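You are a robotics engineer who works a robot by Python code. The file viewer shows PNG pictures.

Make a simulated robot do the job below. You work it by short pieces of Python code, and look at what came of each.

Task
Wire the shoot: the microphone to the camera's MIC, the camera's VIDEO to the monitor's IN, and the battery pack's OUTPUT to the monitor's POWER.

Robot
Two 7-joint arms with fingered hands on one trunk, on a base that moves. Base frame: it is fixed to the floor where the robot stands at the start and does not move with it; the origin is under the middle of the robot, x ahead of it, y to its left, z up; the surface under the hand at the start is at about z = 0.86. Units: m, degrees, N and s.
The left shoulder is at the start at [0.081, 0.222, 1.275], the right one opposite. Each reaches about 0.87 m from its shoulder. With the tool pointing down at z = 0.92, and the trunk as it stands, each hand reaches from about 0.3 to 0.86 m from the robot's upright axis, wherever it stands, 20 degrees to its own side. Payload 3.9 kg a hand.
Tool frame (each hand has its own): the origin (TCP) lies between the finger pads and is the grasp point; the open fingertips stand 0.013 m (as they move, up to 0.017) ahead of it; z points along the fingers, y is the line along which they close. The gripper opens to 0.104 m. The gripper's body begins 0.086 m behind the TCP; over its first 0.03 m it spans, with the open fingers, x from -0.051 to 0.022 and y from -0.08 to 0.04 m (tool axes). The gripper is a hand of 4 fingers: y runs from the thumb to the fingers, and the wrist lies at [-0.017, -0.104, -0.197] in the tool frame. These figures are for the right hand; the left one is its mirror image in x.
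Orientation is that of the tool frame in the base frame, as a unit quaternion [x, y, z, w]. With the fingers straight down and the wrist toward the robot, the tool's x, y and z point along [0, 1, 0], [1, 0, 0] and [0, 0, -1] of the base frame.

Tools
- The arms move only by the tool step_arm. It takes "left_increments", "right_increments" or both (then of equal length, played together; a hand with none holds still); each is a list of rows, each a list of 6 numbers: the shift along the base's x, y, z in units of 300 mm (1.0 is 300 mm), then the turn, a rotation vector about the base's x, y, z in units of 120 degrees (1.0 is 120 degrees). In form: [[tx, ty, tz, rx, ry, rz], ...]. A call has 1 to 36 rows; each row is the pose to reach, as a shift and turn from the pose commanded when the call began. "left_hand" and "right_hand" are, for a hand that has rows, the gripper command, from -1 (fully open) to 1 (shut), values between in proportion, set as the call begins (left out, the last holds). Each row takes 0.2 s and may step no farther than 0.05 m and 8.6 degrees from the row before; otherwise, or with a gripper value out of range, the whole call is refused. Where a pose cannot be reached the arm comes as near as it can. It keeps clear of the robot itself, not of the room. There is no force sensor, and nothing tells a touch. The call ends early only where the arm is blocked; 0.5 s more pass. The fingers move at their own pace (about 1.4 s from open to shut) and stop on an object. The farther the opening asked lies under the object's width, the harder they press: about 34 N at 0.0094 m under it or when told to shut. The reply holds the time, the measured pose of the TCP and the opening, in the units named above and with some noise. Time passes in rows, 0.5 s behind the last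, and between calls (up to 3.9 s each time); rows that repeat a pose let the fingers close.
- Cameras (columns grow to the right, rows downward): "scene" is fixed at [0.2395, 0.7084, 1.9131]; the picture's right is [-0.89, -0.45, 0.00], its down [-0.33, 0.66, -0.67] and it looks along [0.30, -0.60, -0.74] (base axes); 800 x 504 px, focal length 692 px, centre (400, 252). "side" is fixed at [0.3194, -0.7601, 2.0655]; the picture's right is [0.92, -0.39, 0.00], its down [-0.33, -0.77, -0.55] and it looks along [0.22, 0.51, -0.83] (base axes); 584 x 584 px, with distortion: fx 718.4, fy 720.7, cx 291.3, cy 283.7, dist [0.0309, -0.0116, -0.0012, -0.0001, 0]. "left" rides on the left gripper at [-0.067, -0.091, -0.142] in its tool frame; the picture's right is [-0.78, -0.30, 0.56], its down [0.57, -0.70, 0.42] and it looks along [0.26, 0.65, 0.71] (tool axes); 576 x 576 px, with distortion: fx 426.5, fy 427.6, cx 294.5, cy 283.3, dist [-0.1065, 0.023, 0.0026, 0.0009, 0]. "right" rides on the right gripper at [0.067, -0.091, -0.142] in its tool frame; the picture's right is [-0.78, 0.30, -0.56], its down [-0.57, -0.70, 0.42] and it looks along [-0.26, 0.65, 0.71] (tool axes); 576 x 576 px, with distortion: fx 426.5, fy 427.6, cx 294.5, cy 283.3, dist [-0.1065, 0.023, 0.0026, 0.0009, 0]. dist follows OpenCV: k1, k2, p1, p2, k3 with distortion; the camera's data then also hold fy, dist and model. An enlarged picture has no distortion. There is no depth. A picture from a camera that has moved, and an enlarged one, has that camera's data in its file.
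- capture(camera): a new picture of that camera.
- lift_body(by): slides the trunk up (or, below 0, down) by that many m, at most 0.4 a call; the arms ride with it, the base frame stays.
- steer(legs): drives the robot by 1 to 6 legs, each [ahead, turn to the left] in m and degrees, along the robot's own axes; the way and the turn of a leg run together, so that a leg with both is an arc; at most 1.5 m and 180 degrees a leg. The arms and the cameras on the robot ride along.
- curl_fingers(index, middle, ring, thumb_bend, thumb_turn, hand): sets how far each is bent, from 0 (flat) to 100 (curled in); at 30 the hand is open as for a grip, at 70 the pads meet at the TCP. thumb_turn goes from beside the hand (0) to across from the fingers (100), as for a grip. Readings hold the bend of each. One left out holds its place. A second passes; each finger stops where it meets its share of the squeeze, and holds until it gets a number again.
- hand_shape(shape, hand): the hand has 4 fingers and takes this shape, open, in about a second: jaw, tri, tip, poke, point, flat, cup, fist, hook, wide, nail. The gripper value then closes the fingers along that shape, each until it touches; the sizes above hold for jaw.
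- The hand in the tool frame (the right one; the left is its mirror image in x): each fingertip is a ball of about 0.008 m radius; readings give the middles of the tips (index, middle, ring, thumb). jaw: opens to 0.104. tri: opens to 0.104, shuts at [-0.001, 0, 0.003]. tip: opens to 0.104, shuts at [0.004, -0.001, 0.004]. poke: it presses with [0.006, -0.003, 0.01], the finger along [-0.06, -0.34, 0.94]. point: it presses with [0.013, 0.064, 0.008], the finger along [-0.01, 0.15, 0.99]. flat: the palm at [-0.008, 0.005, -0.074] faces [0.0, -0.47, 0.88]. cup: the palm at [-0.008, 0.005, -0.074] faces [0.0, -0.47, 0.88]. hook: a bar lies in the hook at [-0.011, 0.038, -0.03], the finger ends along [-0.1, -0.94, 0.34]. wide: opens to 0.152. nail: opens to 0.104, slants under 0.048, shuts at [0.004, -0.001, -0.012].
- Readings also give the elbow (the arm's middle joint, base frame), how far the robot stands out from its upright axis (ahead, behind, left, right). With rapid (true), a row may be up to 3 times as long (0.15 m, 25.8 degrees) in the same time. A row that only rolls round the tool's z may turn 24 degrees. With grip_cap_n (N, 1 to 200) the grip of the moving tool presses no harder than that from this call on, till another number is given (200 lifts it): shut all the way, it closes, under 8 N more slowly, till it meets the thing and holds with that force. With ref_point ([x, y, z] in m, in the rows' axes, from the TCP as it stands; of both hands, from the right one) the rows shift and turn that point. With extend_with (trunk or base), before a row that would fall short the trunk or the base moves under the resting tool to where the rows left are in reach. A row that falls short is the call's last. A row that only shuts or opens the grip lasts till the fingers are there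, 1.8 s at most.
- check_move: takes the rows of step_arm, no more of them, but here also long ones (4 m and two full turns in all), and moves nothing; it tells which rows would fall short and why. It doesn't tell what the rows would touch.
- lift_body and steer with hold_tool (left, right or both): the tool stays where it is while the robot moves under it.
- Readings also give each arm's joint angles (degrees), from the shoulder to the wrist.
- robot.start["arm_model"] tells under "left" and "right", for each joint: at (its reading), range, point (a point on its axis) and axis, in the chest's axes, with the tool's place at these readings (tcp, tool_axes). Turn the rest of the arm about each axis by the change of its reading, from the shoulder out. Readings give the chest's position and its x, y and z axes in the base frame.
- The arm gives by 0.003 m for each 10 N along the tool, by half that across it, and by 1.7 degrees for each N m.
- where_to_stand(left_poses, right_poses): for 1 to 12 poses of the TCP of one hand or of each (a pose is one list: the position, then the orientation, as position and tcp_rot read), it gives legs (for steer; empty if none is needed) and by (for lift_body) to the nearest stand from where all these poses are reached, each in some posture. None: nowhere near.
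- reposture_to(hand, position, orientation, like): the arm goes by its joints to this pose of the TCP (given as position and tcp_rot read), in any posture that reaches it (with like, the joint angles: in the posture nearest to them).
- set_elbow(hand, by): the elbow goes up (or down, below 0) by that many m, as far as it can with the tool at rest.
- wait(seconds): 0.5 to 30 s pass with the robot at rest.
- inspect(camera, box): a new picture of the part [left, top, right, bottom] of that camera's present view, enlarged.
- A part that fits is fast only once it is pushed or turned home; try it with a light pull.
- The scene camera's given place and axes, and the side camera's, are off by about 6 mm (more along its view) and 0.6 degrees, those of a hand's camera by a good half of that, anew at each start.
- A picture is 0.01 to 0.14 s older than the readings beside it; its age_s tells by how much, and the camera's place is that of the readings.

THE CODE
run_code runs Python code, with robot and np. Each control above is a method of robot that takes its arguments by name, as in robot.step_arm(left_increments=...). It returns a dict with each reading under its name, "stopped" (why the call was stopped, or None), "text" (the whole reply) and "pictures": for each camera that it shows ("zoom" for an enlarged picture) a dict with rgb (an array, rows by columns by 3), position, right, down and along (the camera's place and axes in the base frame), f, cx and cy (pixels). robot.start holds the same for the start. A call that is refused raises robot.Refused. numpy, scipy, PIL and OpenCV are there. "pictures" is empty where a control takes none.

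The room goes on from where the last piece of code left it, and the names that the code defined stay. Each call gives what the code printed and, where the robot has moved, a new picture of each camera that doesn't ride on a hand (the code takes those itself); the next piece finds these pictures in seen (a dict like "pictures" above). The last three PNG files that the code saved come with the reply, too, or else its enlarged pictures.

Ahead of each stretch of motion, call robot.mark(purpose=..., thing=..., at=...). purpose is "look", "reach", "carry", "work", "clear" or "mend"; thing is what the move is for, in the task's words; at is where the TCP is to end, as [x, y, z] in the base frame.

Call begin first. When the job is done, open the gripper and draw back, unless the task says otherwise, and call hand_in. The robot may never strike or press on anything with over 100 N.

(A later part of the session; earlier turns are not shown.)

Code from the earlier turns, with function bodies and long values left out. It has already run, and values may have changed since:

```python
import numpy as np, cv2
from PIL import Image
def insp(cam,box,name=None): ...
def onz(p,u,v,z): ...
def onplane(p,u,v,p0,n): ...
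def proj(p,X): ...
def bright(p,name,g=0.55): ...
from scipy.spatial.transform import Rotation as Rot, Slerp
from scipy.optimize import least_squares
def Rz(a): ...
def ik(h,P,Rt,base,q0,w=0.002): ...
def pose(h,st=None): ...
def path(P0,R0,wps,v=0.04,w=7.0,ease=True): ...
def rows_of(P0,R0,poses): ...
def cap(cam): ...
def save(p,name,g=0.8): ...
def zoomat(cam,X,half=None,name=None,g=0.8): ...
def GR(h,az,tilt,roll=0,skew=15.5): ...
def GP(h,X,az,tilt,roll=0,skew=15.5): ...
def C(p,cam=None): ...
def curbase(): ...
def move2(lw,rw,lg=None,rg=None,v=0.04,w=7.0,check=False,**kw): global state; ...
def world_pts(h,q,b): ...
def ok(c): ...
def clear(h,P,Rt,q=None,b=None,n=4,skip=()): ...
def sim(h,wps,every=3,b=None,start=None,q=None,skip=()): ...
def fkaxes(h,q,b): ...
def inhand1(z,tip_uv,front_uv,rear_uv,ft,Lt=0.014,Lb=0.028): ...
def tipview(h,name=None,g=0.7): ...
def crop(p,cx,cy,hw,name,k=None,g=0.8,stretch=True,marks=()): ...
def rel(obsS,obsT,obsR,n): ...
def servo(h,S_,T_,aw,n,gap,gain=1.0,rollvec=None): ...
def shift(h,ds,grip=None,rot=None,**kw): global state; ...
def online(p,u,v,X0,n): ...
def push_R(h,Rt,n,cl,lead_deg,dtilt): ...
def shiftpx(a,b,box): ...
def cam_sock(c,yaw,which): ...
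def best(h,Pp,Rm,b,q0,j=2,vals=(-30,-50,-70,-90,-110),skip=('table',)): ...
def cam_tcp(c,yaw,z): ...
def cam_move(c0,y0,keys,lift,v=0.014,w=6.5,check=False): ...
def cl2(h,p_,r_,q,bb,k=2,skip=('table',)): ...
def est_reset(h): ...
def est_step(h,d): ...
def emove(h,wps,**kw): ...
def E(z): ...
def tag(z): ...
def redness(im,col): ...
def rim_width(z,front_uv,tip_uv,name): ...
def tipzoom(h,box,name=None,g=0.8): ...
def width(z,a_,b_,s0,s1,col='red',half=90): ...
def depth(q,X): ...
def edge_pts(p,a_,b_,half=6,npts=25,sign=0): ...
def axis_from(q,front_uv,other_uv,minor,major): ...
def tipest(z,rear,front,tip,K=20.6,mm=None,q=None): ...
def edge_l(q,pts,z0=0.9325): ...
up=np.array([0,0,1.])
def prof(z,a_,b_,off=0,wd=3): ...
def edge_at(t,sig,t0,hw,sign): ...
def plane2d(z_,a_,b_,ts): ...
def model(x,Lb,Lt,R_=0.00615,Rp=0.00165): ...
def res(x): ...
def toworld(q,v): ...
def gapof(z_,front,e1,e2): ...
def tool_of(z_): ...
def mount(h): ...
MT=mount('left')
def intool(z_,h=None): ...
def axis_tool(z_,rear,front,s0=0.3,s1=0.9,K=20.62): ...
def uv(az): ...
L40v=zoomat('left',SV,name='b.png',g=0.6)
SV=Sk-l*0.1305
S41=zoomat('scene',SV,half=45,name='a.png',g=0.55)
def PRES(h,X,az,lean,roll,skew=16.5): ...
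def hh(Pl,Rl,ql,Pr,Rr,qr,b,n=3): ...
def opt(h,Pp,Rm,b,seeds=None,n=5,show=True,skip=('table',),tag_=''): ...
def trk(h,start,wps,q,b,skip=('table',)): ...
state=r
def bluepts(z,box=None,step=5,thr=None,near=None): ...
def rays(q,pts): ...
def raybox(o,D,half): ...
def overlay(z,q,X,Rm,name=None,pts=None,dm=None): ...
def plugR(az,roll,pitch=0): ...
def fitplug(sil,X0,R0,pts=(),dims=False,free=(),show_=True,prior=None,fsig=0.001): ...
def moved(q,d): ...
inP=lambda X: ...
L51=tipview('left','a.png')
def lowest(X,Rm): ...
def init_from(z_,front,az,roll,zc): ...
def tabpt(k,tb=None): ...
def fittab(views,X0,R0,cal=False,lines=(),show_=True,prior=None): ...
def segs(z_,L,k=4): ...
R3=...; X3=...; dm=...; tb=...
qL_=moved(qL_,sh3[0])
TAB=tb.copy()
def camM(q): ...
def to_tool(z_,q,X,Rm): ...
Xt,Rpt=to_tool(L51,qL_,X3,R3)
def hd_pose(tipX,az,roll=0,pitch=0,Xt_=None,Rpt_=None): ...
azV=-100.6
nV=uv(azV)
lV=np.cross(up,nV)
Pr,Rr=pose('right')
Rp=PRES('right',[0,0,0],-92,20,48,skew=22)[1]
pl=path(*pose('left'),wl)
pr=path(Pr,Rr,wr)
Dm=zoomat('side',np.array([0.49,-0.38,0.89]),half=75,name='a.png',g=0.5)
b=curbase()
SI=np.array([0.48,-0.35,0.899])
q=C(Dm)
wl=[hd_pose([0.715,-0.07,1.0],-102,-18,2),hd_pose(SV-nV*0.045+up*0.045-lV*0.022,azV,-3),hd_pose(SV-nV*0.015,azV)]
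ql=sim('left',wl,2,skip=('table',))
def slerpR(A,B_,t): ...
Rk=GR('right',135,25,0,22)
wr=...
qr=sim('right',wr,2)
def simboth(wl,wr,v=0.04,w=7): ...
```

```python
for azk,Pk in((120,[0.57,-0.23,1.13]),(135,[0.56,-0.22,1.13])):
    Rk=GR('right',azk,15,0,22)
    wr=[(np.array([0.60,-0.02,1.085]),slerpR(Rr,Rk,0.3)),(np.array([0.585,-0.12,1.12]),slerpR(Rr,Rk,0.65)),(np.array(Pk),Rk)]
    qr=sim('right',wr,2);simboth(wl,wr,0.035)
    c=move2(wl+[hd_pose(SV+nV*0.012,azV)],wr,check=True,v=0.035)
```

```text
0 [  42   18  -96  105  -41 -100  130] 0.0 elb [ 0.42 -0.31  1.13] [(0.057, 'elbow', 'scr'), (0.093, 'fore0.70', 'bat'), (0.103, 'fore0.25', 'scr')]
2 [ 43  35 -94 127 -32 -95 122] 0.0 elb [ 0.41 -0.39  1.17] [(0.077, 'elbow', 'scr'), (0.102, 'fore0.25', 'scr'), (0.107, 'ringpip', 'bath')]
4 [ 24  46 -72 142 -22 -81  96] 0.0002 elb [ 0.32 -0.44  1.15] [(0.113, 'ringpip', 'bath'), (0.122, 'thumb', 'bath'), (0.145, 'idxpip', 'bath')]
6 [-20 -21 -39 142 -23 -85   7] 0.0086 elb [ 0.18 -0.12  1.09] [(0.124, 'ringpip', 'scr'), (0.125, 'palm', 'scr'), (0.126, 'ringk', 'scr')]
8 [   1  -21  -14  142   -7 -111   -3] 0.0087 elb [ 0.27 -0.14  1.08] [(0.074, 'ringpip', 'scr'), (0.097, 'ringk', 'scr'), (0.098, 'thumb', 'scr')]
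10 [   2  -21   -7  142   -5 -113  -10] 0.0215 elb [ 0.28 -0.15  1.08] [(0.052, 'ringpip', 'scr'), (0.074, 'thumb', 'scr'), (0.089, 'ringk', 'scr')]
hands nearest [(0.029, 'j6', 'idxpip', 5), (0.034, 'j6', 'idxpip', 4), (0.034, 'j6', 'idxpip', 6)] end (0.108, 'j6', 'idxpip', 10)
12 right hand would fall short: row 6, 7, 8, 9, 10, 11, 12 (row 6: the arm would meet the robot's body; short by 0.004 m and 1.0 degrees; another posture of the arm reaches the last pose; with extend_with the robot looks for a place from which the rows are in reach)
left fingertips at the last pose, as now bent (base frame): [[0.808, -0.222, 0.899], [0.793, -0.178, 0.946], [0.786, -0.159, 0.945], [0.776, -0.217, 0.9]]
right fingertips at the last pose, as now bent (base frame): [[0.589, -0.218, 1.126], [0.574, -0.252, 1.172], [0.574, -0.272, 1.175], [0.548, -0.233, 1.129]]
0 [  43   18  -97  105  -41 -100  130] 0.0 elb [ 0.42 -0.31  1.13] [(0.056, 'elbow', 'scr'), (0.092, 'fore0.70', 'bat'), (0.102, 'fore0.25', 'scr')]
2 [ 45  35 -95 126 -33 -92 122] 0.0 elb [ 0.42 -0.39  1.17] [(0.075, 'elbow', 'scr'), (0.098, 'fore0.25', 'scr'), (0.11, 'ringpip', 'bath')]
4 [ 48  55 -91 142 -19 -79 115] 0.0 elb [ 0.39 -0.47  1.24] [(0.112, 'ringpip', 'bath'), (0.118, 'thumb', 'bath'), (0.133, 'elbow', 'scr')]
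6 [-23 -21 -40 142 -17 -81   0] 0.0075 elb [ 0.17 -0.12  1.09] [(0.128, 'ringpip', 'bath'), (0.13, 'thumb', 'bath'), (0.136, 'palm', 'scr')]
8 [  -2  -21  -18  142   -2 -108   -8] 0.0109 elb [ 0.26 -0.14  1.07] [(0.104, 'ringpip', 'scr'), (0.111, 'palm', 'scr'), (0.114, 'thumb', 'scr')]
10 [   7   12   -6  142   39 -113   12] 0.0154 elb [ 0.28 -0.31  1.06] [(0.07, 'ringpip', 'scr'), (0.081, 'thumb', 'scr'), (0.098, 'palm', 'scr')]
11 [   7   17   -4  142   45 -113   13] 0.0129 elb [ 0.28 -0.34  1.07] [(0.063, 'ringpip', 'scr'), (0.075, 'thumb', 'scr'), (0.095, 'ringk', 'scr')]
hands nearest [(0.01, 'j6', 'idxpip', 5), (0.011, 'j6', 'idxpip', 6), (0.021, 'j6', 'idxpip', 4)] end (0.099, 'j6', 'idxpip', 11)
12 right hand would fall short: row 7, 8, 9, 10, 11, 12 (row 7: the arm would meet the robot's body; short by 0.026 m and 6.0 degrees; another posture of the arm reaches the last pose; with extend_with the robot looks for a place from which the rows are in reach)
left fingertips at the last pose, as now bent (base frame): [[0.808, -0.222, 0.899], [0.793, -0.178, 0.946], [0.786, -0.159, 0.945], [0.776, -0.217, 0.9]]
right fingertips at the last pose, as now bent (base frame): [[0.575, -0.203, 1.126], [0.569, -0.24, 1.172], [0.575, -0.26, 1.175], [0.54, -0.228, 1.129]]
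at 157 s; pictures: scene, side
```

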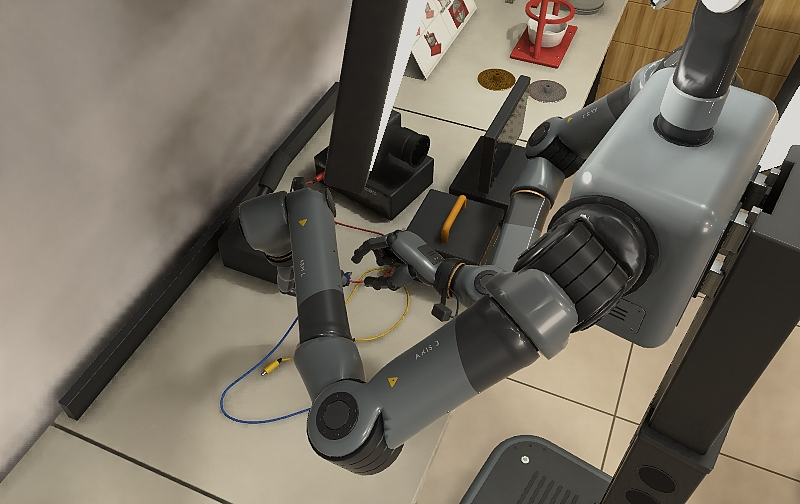

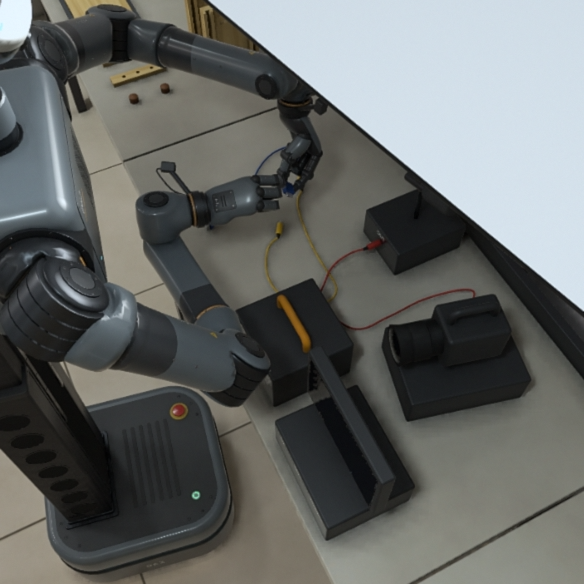

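```python
qR=np.array(state['right_joint angles'])
for azk,rk,Pk in((-55,50,[0.47,-0.10,1.04]),(-40,45,[0.45,-0.10,1.03]),(-55,65,[0.46,-0.12,1.05]),(-70,55,[0.47,-0.10,1.04])):
    Rk=PRES('right',[0,0,0],azk,20,rk,skew=22)[1]
    wr=[(np.array([0.545,0.0,1.06]),slerpR(Rr,Rk,0.45)),(np.array(Pk),Rk)]
    q,m_,e,cm=trk('right',(Pr,Rr),wr,qR,b,skip=());print(azk,rk,np.round(q),m_,e,cm,np.round(world_pts('right',q,b)[[3,5]],2).tolist());simboth(wl,wr,0.035)
    c=robot.check_move(right_increments=rows_of(Pr,Rr,path(Pr,Rr,wr,0.035)));print('   ',c['text'][:150])
```

```text
-55 50 [  62.   71. -134.  129.  -88.  -66.  170.] 2 0.0 (0.058, 'elbow', 'scr') [[0.37, -0.51, 1.32], [0.32, -0.26, 1.08]]
hands nearest [(0.06, 'thumb', 'idxpip', 0), (0.085, 'thumb', 'idxpip', 1), (0.09, 'j6', 'idxpip', 3)] end (0.1, 'fore0.70', 'idxpip', 10)
    every row is in reach
right fingertips at the last pose, as now bent (base frame): [[0.483, -0.089, 1.054], [0.455, -0.14, 1.06], [0.459, -0.16, 1.053
-40 45 [  74.   70. -142.  131.  -90.  -56.  170.] 2 0.0213 (0.056, 'elbow', 'scr') [[0.39, -0.5, 1.35], [0.33, -0.27, 1.1]]
hands nearest [(0.056, 'thumb', 'idxpip', 0), (0.065, 'j6', 'idxpip', 4), (0.068, 'j6', 'idxpip', 3)] end (0.104, 'fore0.85', 'ringpip', 10)
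    every row is in reach
right fingertips at the last pose, as now bent (base frame): [[0.46, -0.085, 1.043], [0.447, -0.142, 1.053], [0.455, -0.16, 1.04
-55 65 [  66.   58. -145.  121.  -92.  -92.  170.] 2 0.0102 (0.057, 'elbow', 'scr') [[0.42, -0.47, 1.29], [0.3, -0.27, 1.04]]
hands nearest [(0.06, 'thumb', 'idxpip', 0), (0.086, 'thumb', 'idxpip', 1), (0.09, 'j6', 'idxpip', 3)] end (0.124, 'j6', 'ringpip', 10)
    right hand would fall short: row 9 (row 9: joint 3, 7 at its end (1 is at the shoulder); short by 0.007 m and 1.0 degrees; another posture of the arm 
-70 55 [  52.   60. -132.  127.  -80.  -87.  158.] 13 0.0 (0.058, 'elbow', 'scr') [[0.38, -0.49, 1.25], [0.28, -0.22, 1.07]]
hands nearest [(0.061, 'thumb', 'idxpip', 0), (0.087, 'thumb', 'idxpip', 1), (0.094, 'j6', 'idxpip', 3)] end (0.108, 'fore0.70', 'idxpip', 10)
    every row is in reach
right fingertips at the last pose, as now bent (base frame): [[0.484, -0.093, 1.056], [0.443, -0.135, 1.056], [0.443, -0.155, 1.
at 157 s; pictures: scene, side
```

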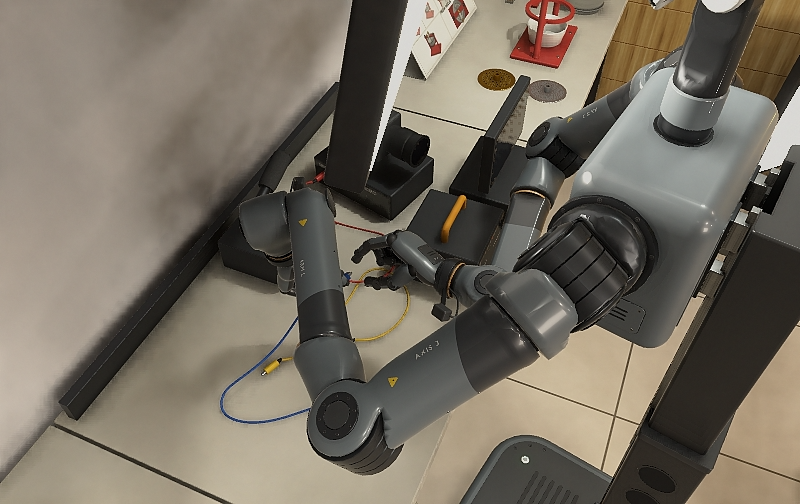

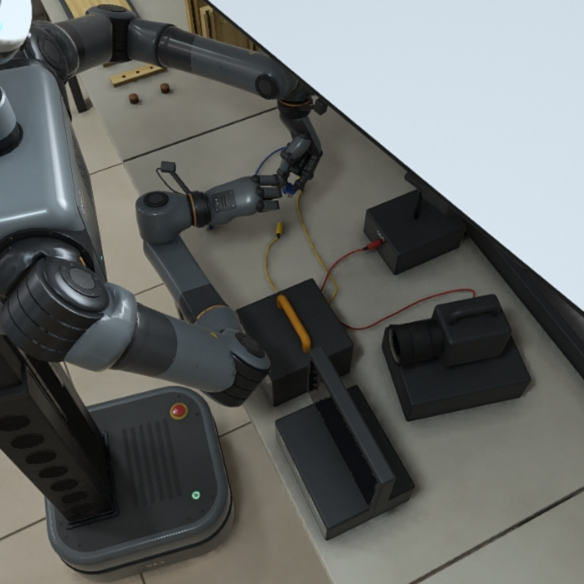

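```python
Rk=PRES('right',[0,0,0],-70,20,52,skew=22)[1];wr=[(np.array([0.55,0.005,1.06]),slerpR(Rr,Rk,0.45)),(np.array([0.475,-0.085,1.04]),Rk)]
simboth(wl,wr,0.033);c=move2(wl,wr,check=True,v=0.033);assert ok(c)
robot.mark(purpose='carry',thing='video cable plug, to the camera VIDEO',at=[float(x) for x in wl[-1][0]])
r=move2(wl,wr,v=0.033);print(wl[-1][0],r['left_fingertips'])
L52=tipview('left','a.png');L52s=insp('left',[330,300,426,396]);L52s['cam']='left';L52s['pose']=pose('left');bright(L52s,'b.png',0.7);L52f=cap('left');L52f['cam']='left';save(L52f,'c.png')
```

```text
hands nearest [(0.06, 'thumb', 'idxpip', 0), (0.084, 'thumb', 'idxpip', 1), (0.093, 'fore0.70', 'idxpip', 11)] end (0.093, 'fore0.70', 'idxpip', 11)
12 every row is in reach
left fingertips at the last pose, as now bent (base frame): [[0.812, -0.195, 0.899], [0.798, -0.152, 0.946], [0.791, -0.132, 0.945], [0.781, -0.191, 0.9]]
right fingertips at the last pose, as now bent (base frame): [[0.49, -0.078, 1.055], [0.449, -0.12, 1.058], [0.448, -0.14, 1.052], [0.461, -0.081, 1.024]]
t 160.3 stopped None base [0.1813, -0.0199, -7.2] chest z 1.3423
  left [0.799, -0.1882, 0.8996] [0.62, 0.744, -0.212, 0.132] open 0.0149 q [42.8, 13.5, -63.5, 68.5, 16.5, -50.1, 98.1] elbow [0.5014, 0.1808, 1.1423]
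  right [0.4762, -0.0843, 1.0389] [0.584, 0.67, 0.457, 0.032] open 0.0265 q [45.7, 61.5, -123.8, 129.2, -78.6, -79.9, 153.4] elbow [0.3554, -0.4934, 1.243]
[ 0.7987 -0.1888  0.9014] [[-0.0077, 0.0133, 0.0037], [0.01, -0.0026, -0.0573], [0.0301, -0.0053, -0.0647], [0.0026, -0.0166, 0.0017]]
at 160 s; pictures: scene, side, a.png, b.png, c.png
```

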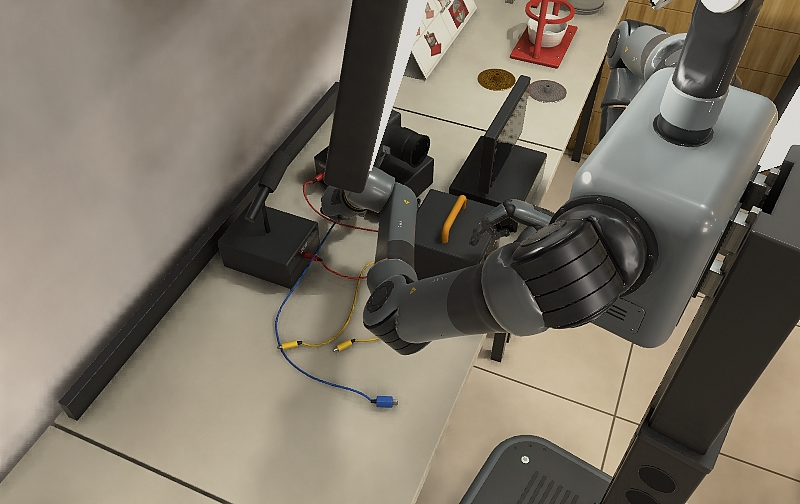

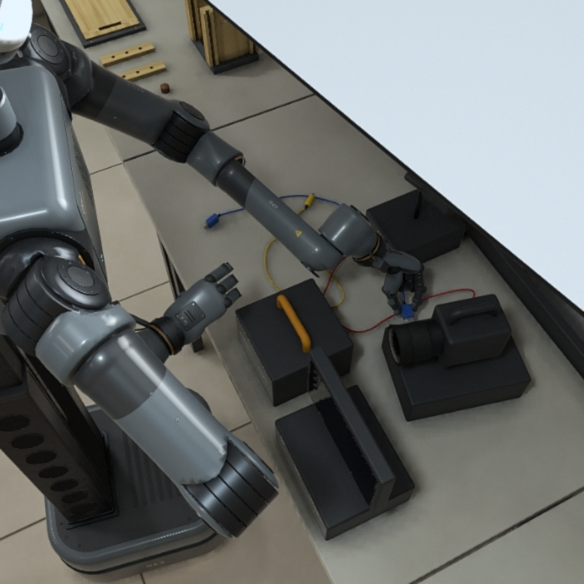

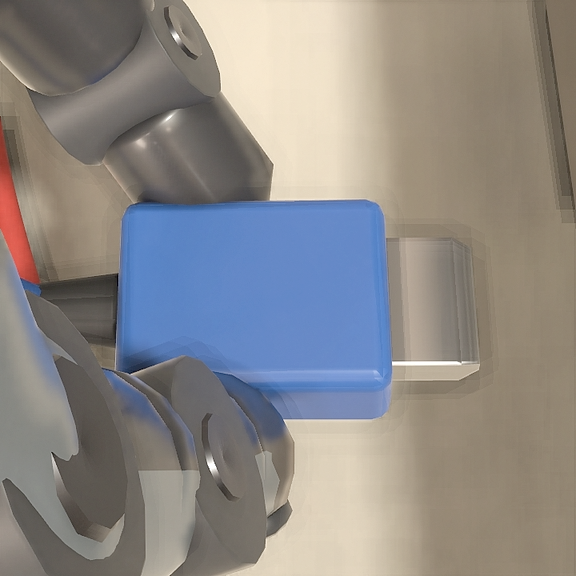

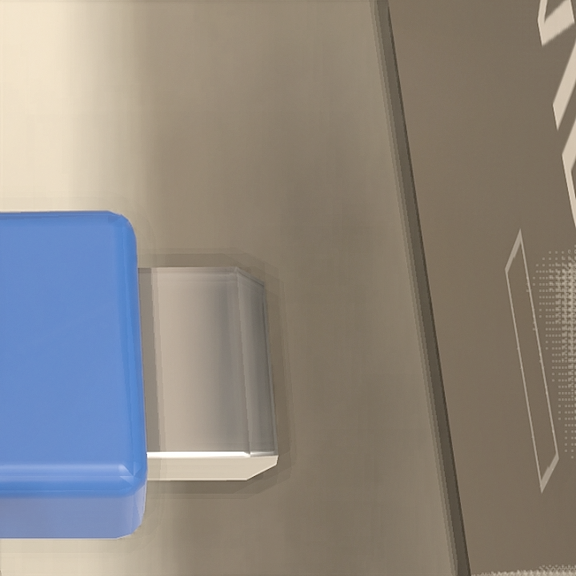

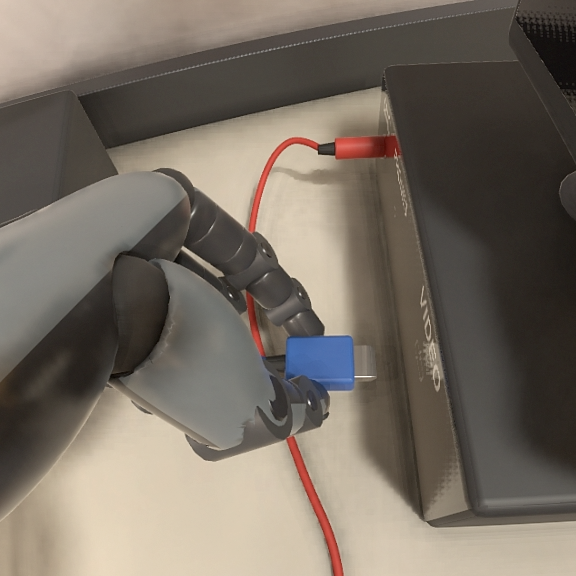

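```python
crop(L52s,520,250,40,'a1.png',k=8);crop(L52s,536,475,40,'a2.png',k=8);crop(L52s,250,285,40,'a3.png',k=8);crop(L52s,255,462,40,'a4.png',k=8)
crop(L40v,288,180,40,'a5.png',k=8);crop(L40v,352,312,40,'a6.png',k=8)
I_=[np.array(Image.open('a%d.png'%i)) for i in range(1,7)];Image.fromarray(np.vstack([np.hstack([I_[0],I_[2],I_[4]]),np.hstack([I_[1],I_[3],I_[5]])])).save('a.png')
crop(S41,411,276,40,'b.png',k=9)
D52=zoomat('side',SV-nV*0.03,half=40);crop(D52,292,280,70,'c.png')
```

```text
a1.png origin 480 210 scale 8
a2.png origin 496 435 scale 8
a3.png origin 210 245 scale 8
a4.png origin 215 422 scale 8
a5.png origin 248 140 scale 8
a6.png origin 312 272 scale 8
b.png origin 371 236 scale 9
c.png origin 222 210 scale 5
at 160 s; pictures: a.png, b.png, c.png
```

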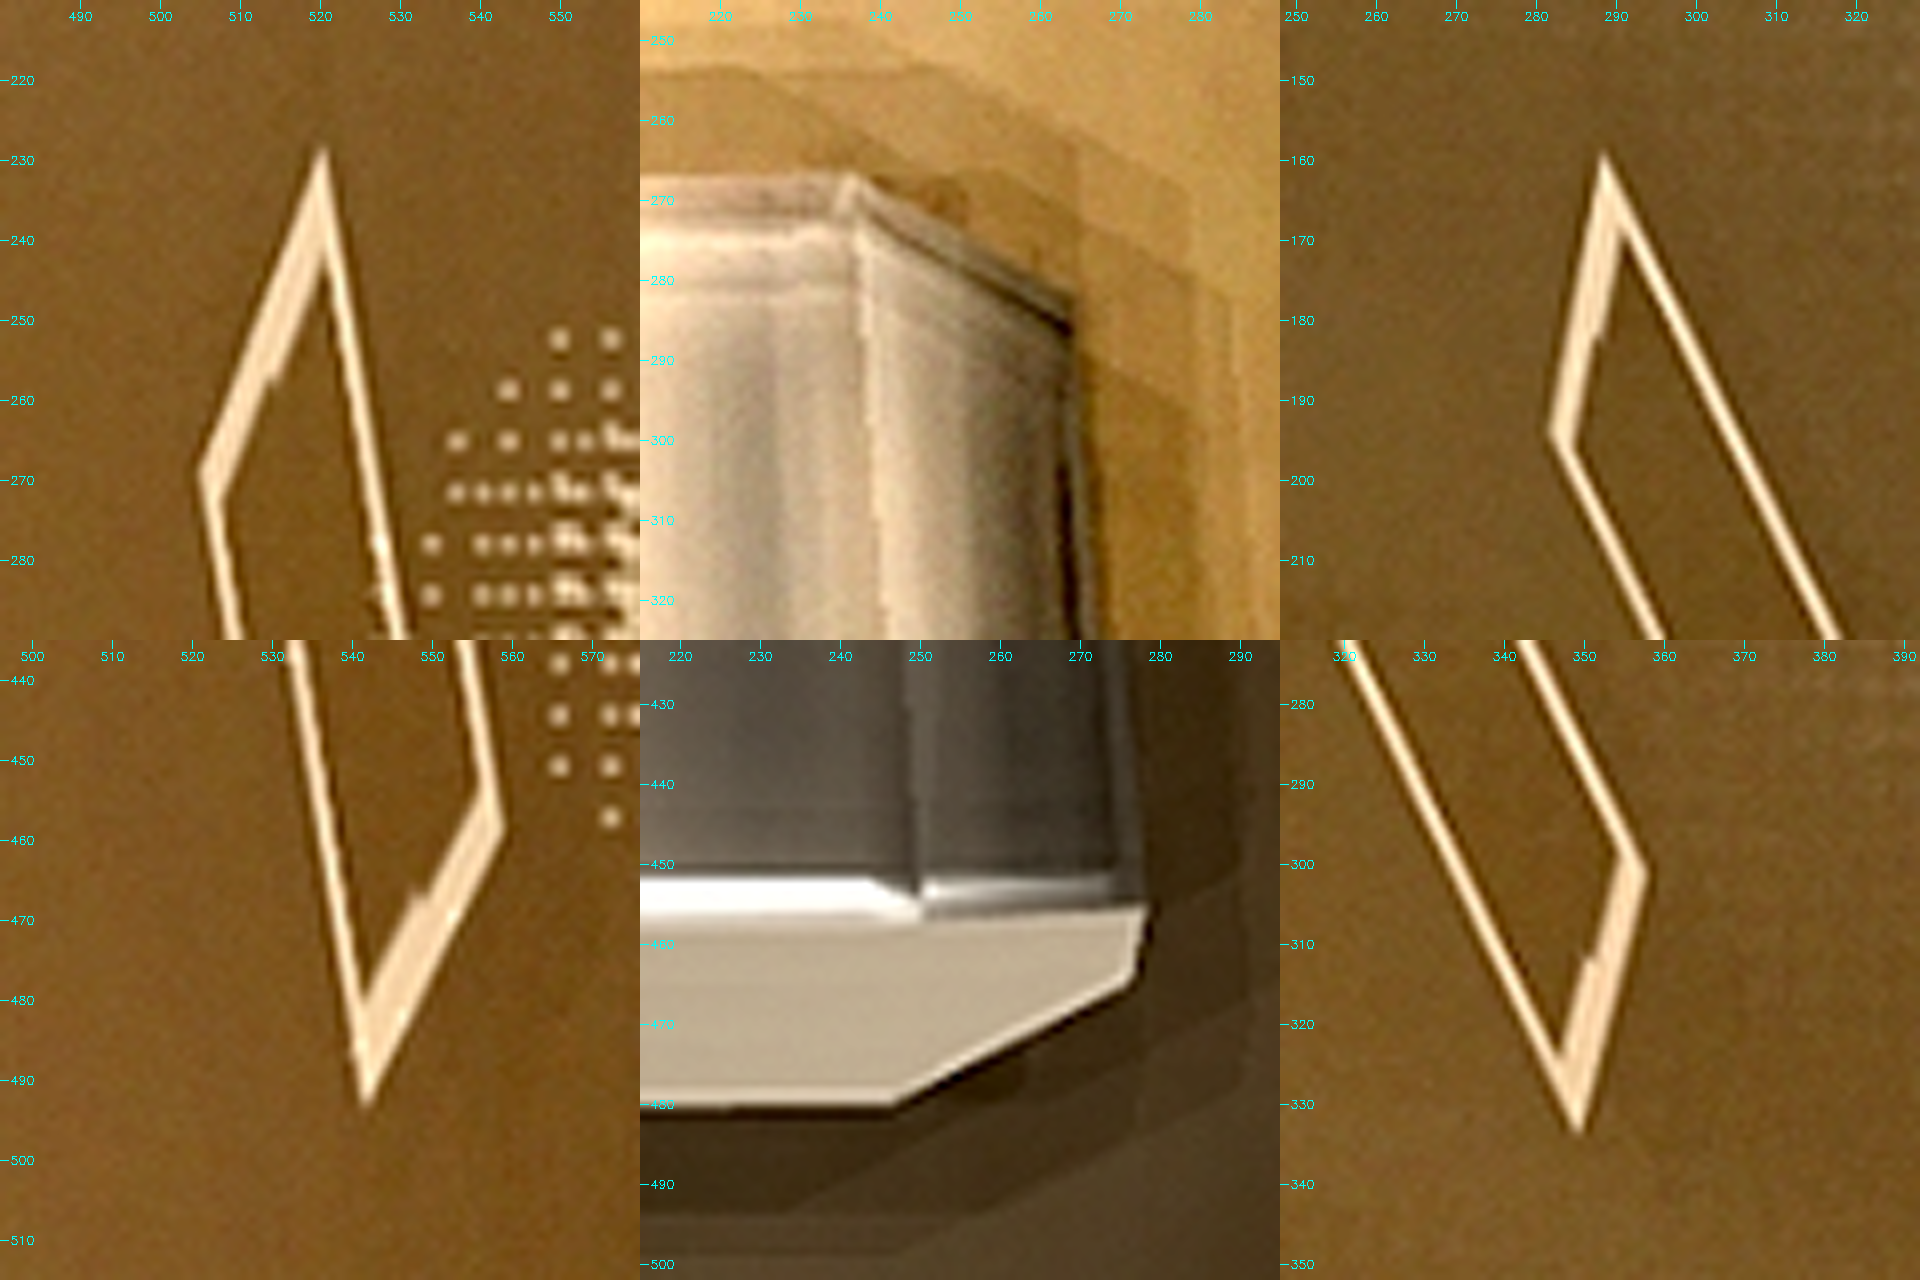

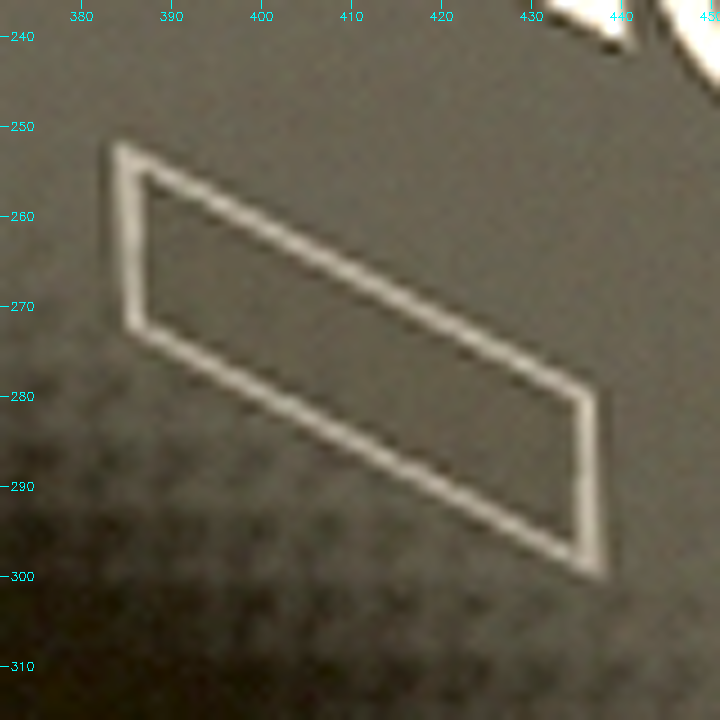

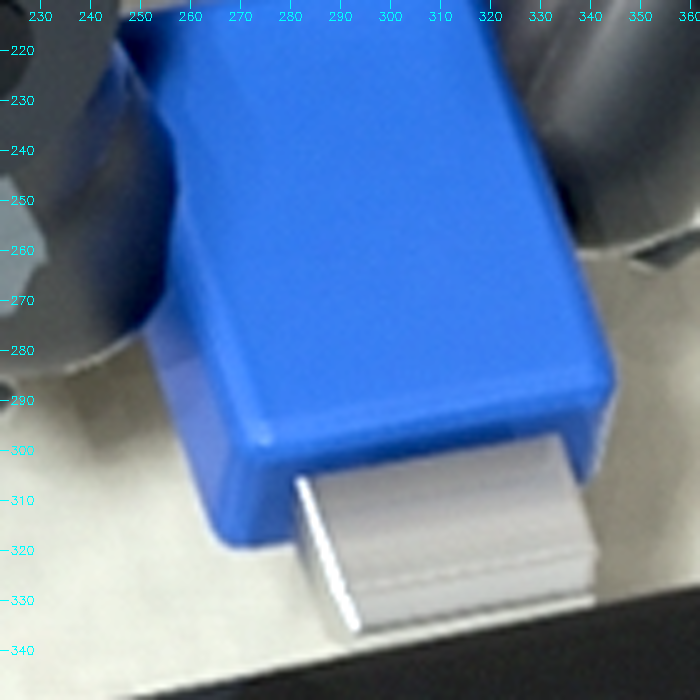

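```python
SOCK=np.array([0.0166,0.0069])
def fitsock(views,X0,az0,cal=False,zpri=(0.8990,0.0006),azsig=0.3,show_=True):
    def f(x):
        X=X0+x[:3];Rm=plugR(az0+x[3],0);wh=SOCK+(x[4:6] if cal else 0);sh=x[6:].reshape(-1,3);out=[[(X[2]-zpri[0])/zpri[1],x[3]/azsig],x[4:6]/0.001]
        for (q,d,s,sp),t in zip(views,sh):
            out.append(t/sp)
            for k,u in d.items(): out.append((proj(q,X-t+Rm@np.array([0,wh[0]/2*(1 if k[0]=='+' else -1),wh[1]/2*(1 if k[1]=='+' else -1)]))-u)/s)
        return np.concatenate(out)
    xs=np.r_[[1e-3]*3,1,[1e-3]*(2+3*len(views))];s=least_squares(lambda y:f(y*xs),np.zeros(len(xs)),diff_step=None,jac='3-point');x=s.x*xs
    if show_: print('socket',X0+x[:3],'az',round(az0+x[3],2),'size',(SOCK+x[4:6])*1e3,'rms',round(np.sqrt(np.mean(s.fun**2)),2),'shifts',np.round(x[6:].reshape(-1,3)*1e3,1).tolist())
    return X0+x[:3],az0+x[3],x[6:].reshape(-1,3),SOCK+x[4:6]
s52={'++':(520.3,228),'+-':(504.5,269),'-+':(559.2,458),'--':(541.7,494)};s40={'++':(288.3,158.5),'+-':(281.3,194.3),'-+':(358.3,301),'--':(349.3,334)};s41={'++':(383.3,251),'+-':(384.8,272.5),'-+':(437.3,279),'--':(438.2,301)}
# fuse the picture's place with the TCP reading and the commanded pose
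P,Rt=pose('left');pc=[np.array(L52s['position']),P+Rt@MT[0],wl[-1][0]+Rt@MT[0]];print(np.round(np.array(pc)*1e3,1));dpos=np.mean(pc,0)-pc[0]
q52=moved(C(L52s),dpos)
XS,azS,shs,wh=fitsock([(q52,s52,0.8,0.0005),(C(L40v),s40,0.8,0.001),(C(S41),s41,0.8,0.001)],SV,azV,cal=True)
q52=moved(q52,shs[0])
t52={'C++':(236.7,266.5),'E++':(264.3,282.3),'C-+':(250.5,454.3),'E-+':(278.2,455),'E--':(276.7,464.3),'C--':(246.7,480.3)}
d52={'B-+':(282,305),'B++':(333.5,296.5),'C++':(341.5,319),'E++':(340.5,329.5),'E-+':(294,336.5)}
e52=segs(L52,[((140,203.5),(365,200.5)),((121.5,222),(119,272)),((305,418.5),(372,417.5)),((384,215),(385.5,235)),((391.5,384),(390.5,402))],5)
q52t=moved(C(L52),dpos+shs[0]);X0=P+Rt@Xt;R0=Rt@Rpt
def togo(X,Rm,XS,azS):
    nn_=uv(azS);d=XS-(X+Rm[:,0]*TAB[3]);print('to go n,l,z',np.round(np.array([d@nn_,d@np.cross(up,nn_),d[2]])*1e3,2));return d
for sp in(0.0012,0.02):
    X4,R4,sh4,_,_=fittab([(q52,t52,1,1e-5),(C(D52),d52,1.2,sp),(q52t,{},1,1e-5)],X0,R0,lines=[(2,e52,0.7e-4)]);togo(X4,R4,XS,azS);print('  dist',np.linalg.norm(X4-q52['position']))
```

```text
[[ 734.  -190.5 1069.4]
 [ 732.9 -191.1 1068. ]
 [ 732.6 -191.7 1069.7]]
socket [ 0.7896 -0.2371  0.8989] az -100.38 size [16.5729  6.9682] rms 0.43 shifts [[0.0, -0.3, 0.3], [-0.4, 0.9, -0.6], [0.3, 0.4, -0.3]]
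shoulder [ 0.7946 -0.211   0.8982] az -102.1 pitch 1.5 roll -0.9 rms 0.65 shifts [[0.0, 0.0, 0.0], [0.1, 0.1, 0.1], [-0.0, -0.0, -0.0]] 
to go n,l,z [17.6   0.08  0.47]
  dist 0.1790103449903904
shoulder [ 0.7946 -0.211   0.8982] az -102.1 pitch 1.5 roll -0.9 rms 0.65 shifts [[0.0, 0.0, 0.0], [0.2, 0.1, -0.1], [-0.0, -0.0, -0.0]] 
to go n,l,z [17.6   0.08  0.47]
  dist 0.17900881010990136
at 160 s; pictures: none, as the robot has not moved
```

```python
nV=uv(azS);lV=np.cross(up,nV)
def align(h,X4,R4,XS,azS,gap,Pnow):
    """shift and turn (rotation vector, degrees) that put the tab's end gap short of the socket, square to it"""
    dR=plugR(azS,0)@R4.T;tipX=X4+R4[:,0]*TAB[3];return (XS-uv(azS)*gap)+dR@(Pnow-tipX)-Pnow,np.degrees(Rot.from_matrix(dR).as_rotvec())
Pn=q52['position']-Rt@intool(L52s)['position'];d,rv=align('left',X4,R4,XS,azS,0.003,Pn);print(d,rv)
robot.mark(purpose='carry',thing='video cable plug, to the camera VIDEO',at=[float(x) for x in P+d])
r=shift('left',[d*k_ for k_ in(0.3,0.7,0.95,1)],rot=[rv*k_ for k_ in(0.4,0.85,1,1)])
L53=tipview('left');L53s=insp('left',[330,300,426,396]);L53s['cam']='left';L53s['pose']=pose('left');bright(L53s,'a.png',0.7);crop(L53s,280,365,130,'b.png',k=4)
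```

```text
[-0.0035 -0.0143  0.0013] [ 1.3198 -1.1886  1.6888]
t 161.4 stopped None base [0.1813, -0.0199, -7.2] chest z 1.3423
  left [0.7941, -0.2024, 0.9016] [0.612, 0.755, -0.194, 0.137] open 0.0149 q [43.2, 10.5, -64.1, 66.5, 12.3, -52.4, 101.7] elbow [0.4952, 0.1636, 1.1392]
  tips [-0.0077, 0.0133, 0.0037] [0.0026, -0.0166, 0.0017]
b.png origin 150 235 scale 4
at 162 s; pictures: scene, side, a.png, b.png
```

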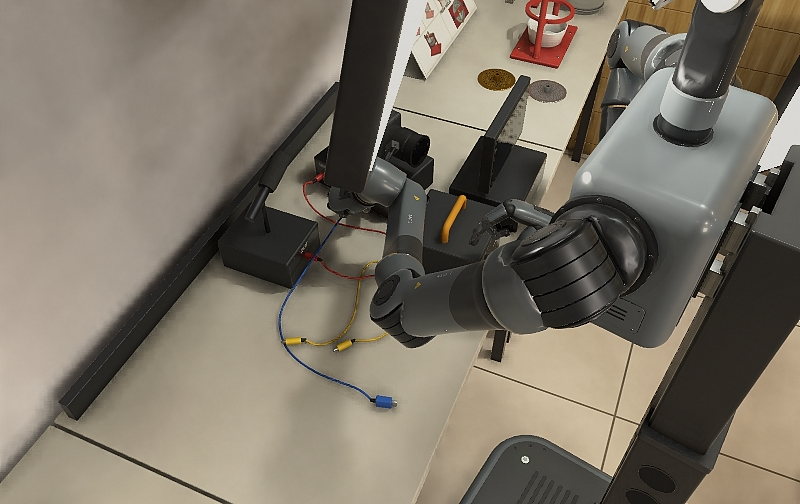

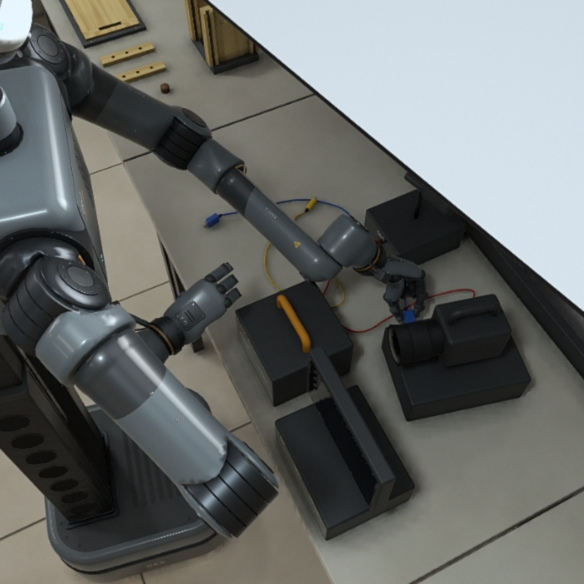

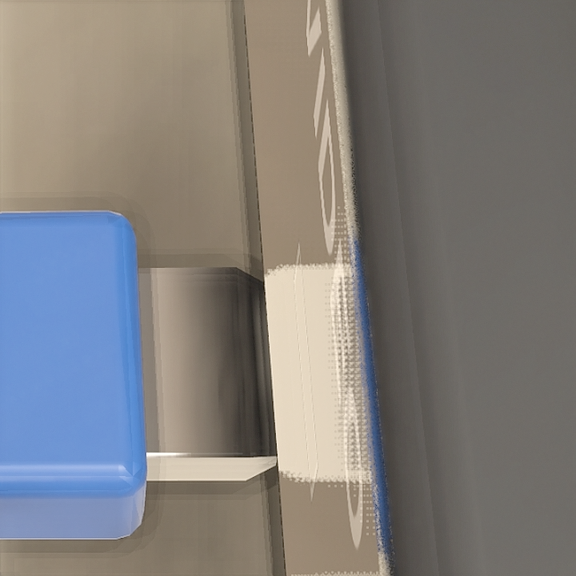

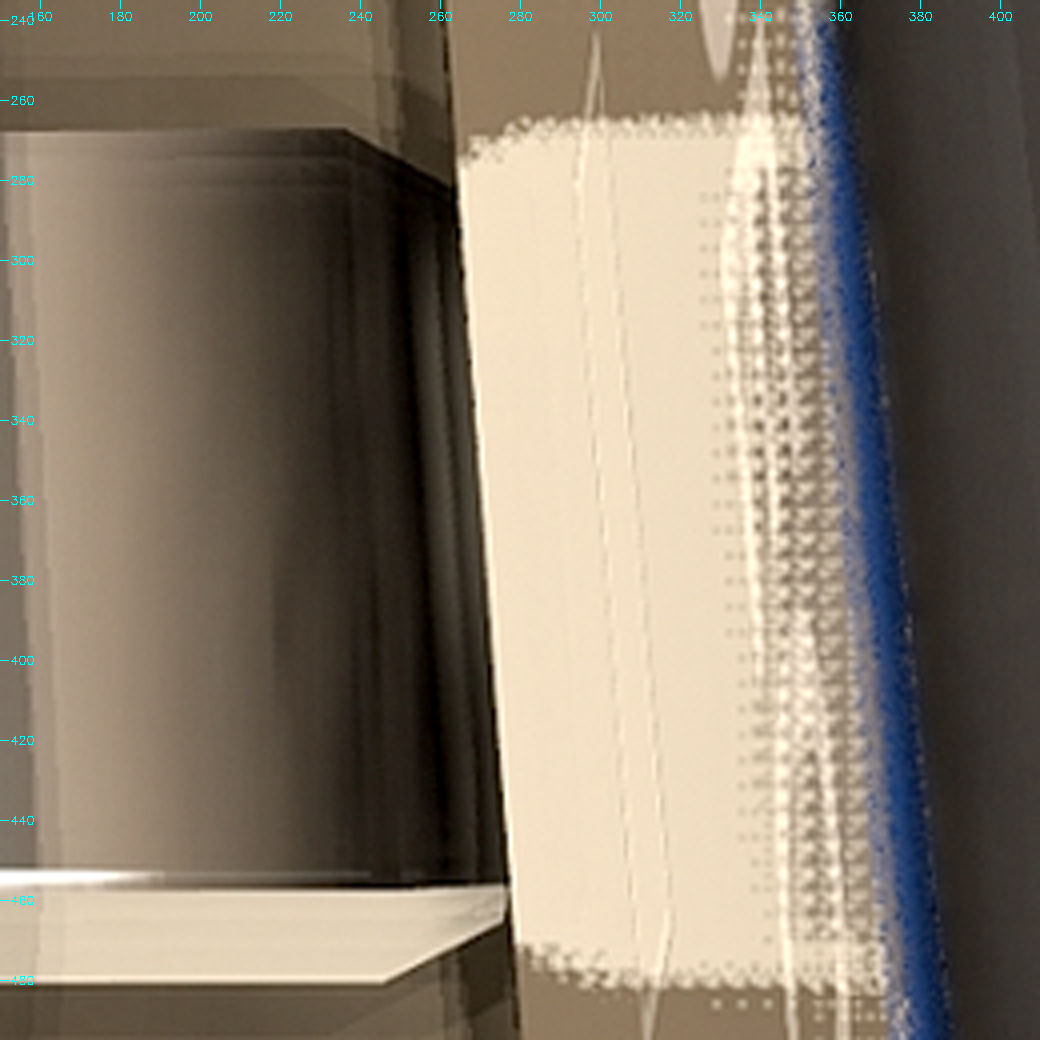

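```python
off=lV*0.0002+up*0.0001
robot.mark(purpose='work',thing='video cable plug into the camera VIDEO',at=[float(x) for x in pose('left')[0]+nV*0.0115])
r=shift('left',[off+nV*d for d in(0.0015,0.004,0.007,0.010)])
L54=tipview('left','a.png')
```

```text
t 162.8 stopped None base [0.1813, -0.0199, -7.2] chest z 1.3423
  left [0.7952, -0.2091, 0.9015] [0.609, 0.757, -0.193, 0.137] open 0.0148 q [44.3, 9.7, -65.4, 65.3, 12.6, -52.4, 103.0] elbow [0.499, 0.1603, 1.147]
  tips [-0.0077, 0.0133, 0.0037] [0.0043, -0.0153, 0.0022]
at 163 s; pictures: scene, side, a.png
```

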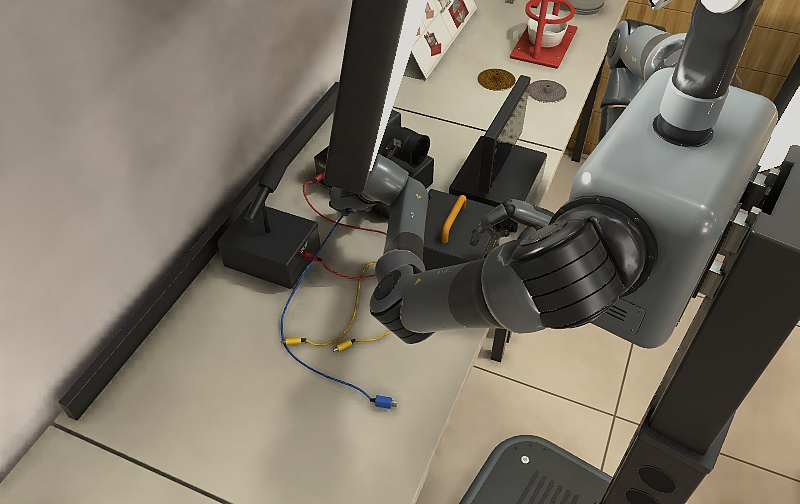

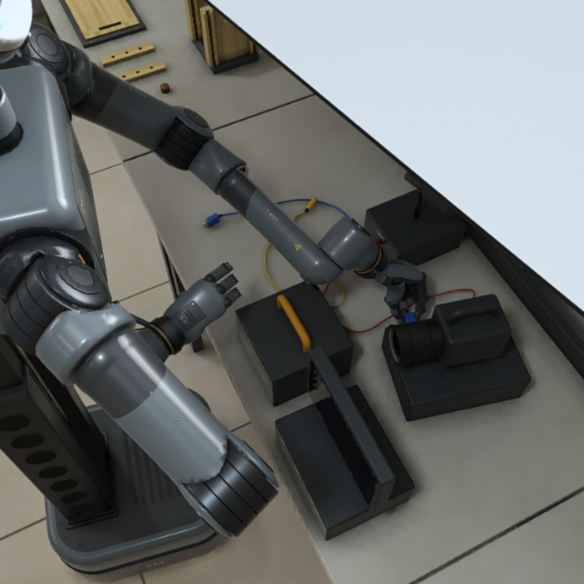

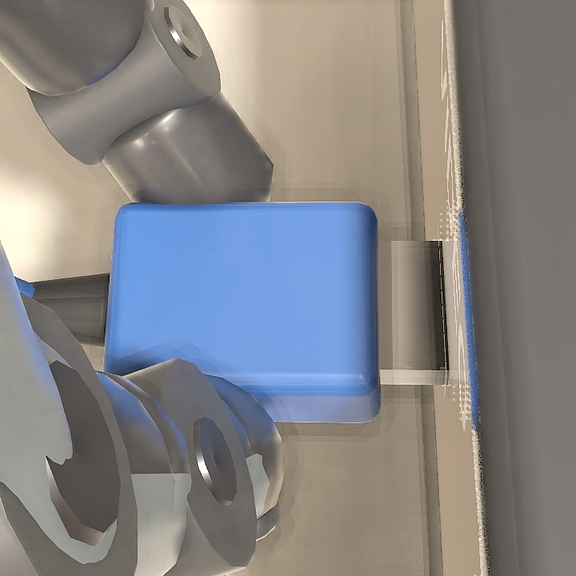

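```python
P,Rt=pose('left');arm=XS-P
def turn(deg): 
    dR=Rz(deg);return arm-dR@arm
ds=[turn(1)-lV*0.0003,turn(2)-lV*0.0005+nV*0.0015,turn(2)-lV*0.001+nV*0.003+up*0.0005,turn(2)-lV*0.0005+nV*0.0045-up*0.0005,turn(2)-lV*0.0007+nV*0.006]
r=shift('left',ds,rot=[up*k_ for k_ in(1,2,2,2,2)],grip=1,grip_cap_n=28)
L55=tipview('left','a.png')
```

```text
t 164.0 stopped None base [0.1813, -0.0199, -7.2] chest z 1.3417
  left [0.7948, -0.2127, 0.9018] [0.594, 0.77, -0.189, 0.14] open 0.012 q [44.3, 8.0, -65.1, 64.0, 10.8, -54.0, 105.5] elbow [0.4986, 0.1516, 1.1431]
  tips [-0.0078, 0.0147, 0.0036] [0.0069, -0.0122, 0.001]
at 164 s; pictures: scene, side, a.png
```

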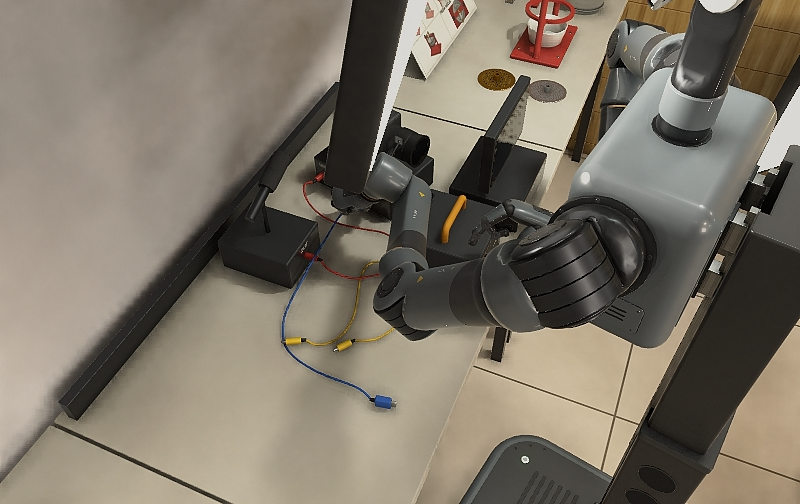

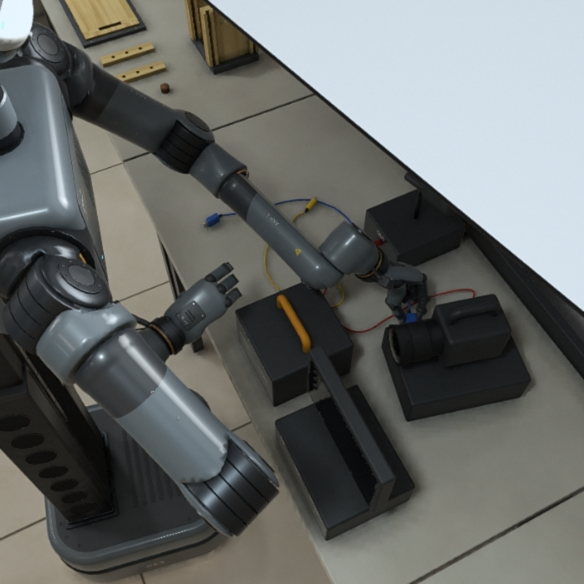

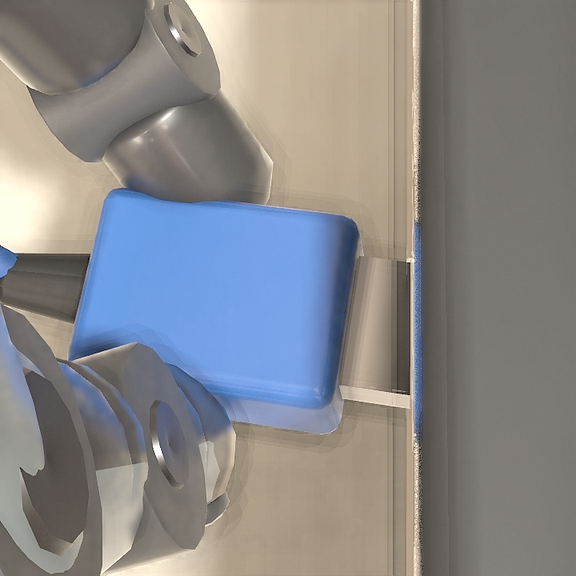

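```python
D55=zoomat('side',XS-nV*0.02,half=40);crop(D55,292,280,70,'a.png')
L55s=insp('left',[310,305,406,401]);L55s['cam']='left';L55s['pose']=pose('left');bright(L55s,'b.png',0.7)
crop(L54,420,310,110,'c.png')
```

```text
a.png origin 222 210 scale 5
c.png origin 310 200 scale 3
at 164 s; pictures: a.png, b.png, c.png
```

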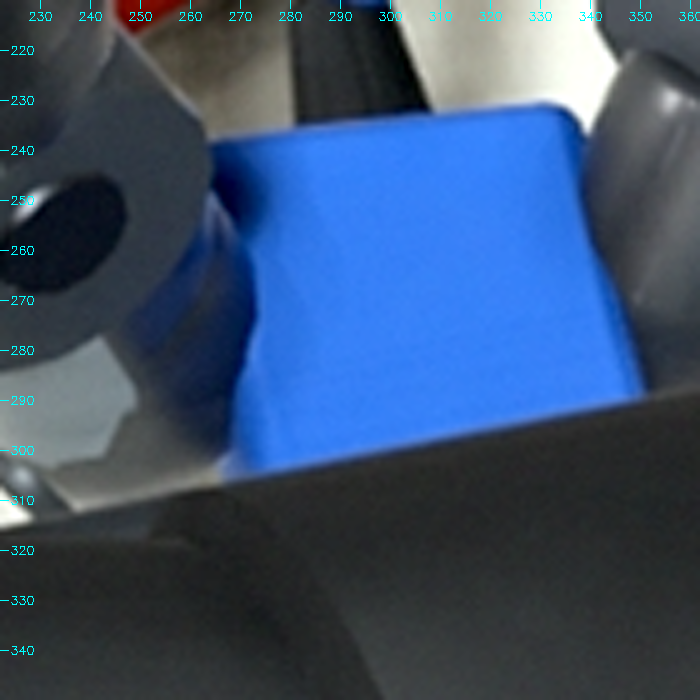

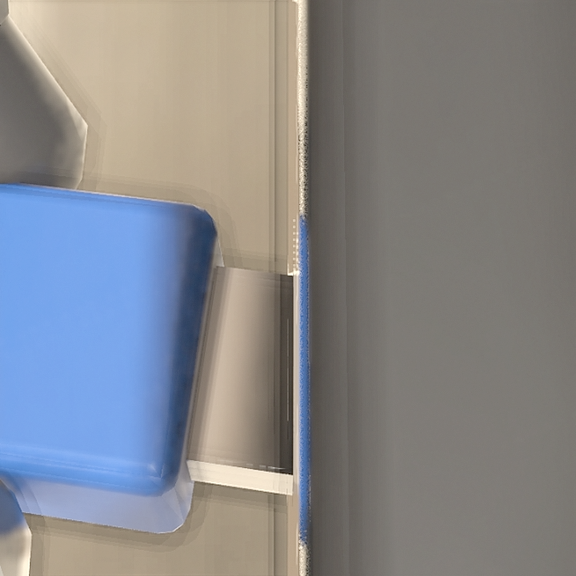

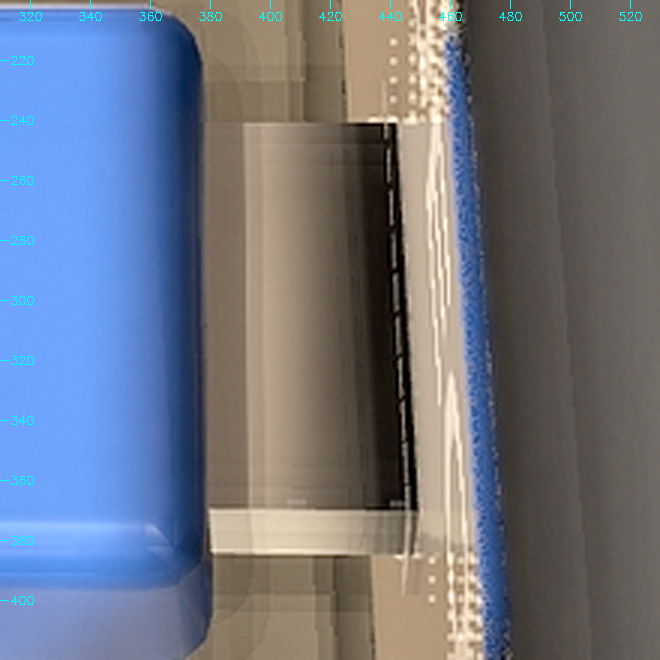

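```python
P,Rt=pose('left');arm=XS-P
def about(rv): return arm-Rot.from_rotvec(np.radians(rv)).apply(arm)
rvs=[up*2.5,up*5,up*7,up*7.5+nV*1.2,up*7.5-nV*1.2,up*7.5]
ds=[about(rv)+nV*d for rv,d in zip(rvs,(-0.001,-0.001,0,0.001,0.0015,0.002))]
r=shift('left',ds,rot=rvs,grip=1,grip_cap_n=22)
L56=tipview('left','a.png')
```

```text
t 165.6 stopped None base [0.1813, -0.0199, -7.2] chest z 1.3424
  left [0.7913, -0.213, 0.9019] [0.543, 0.806, -0.18, 0.152] open 0.0109 q [43.0, 5.4, -64.2, 63.1, 5.8, -59.0, 112.8] elbow [0.4898, 0.1393, 1.1374]
  tips [-0.0083, 0.0158, 0.0048] [0.0069, -0.0122, 0.001]
at 166 s; pictures: scene, side, a.png
```

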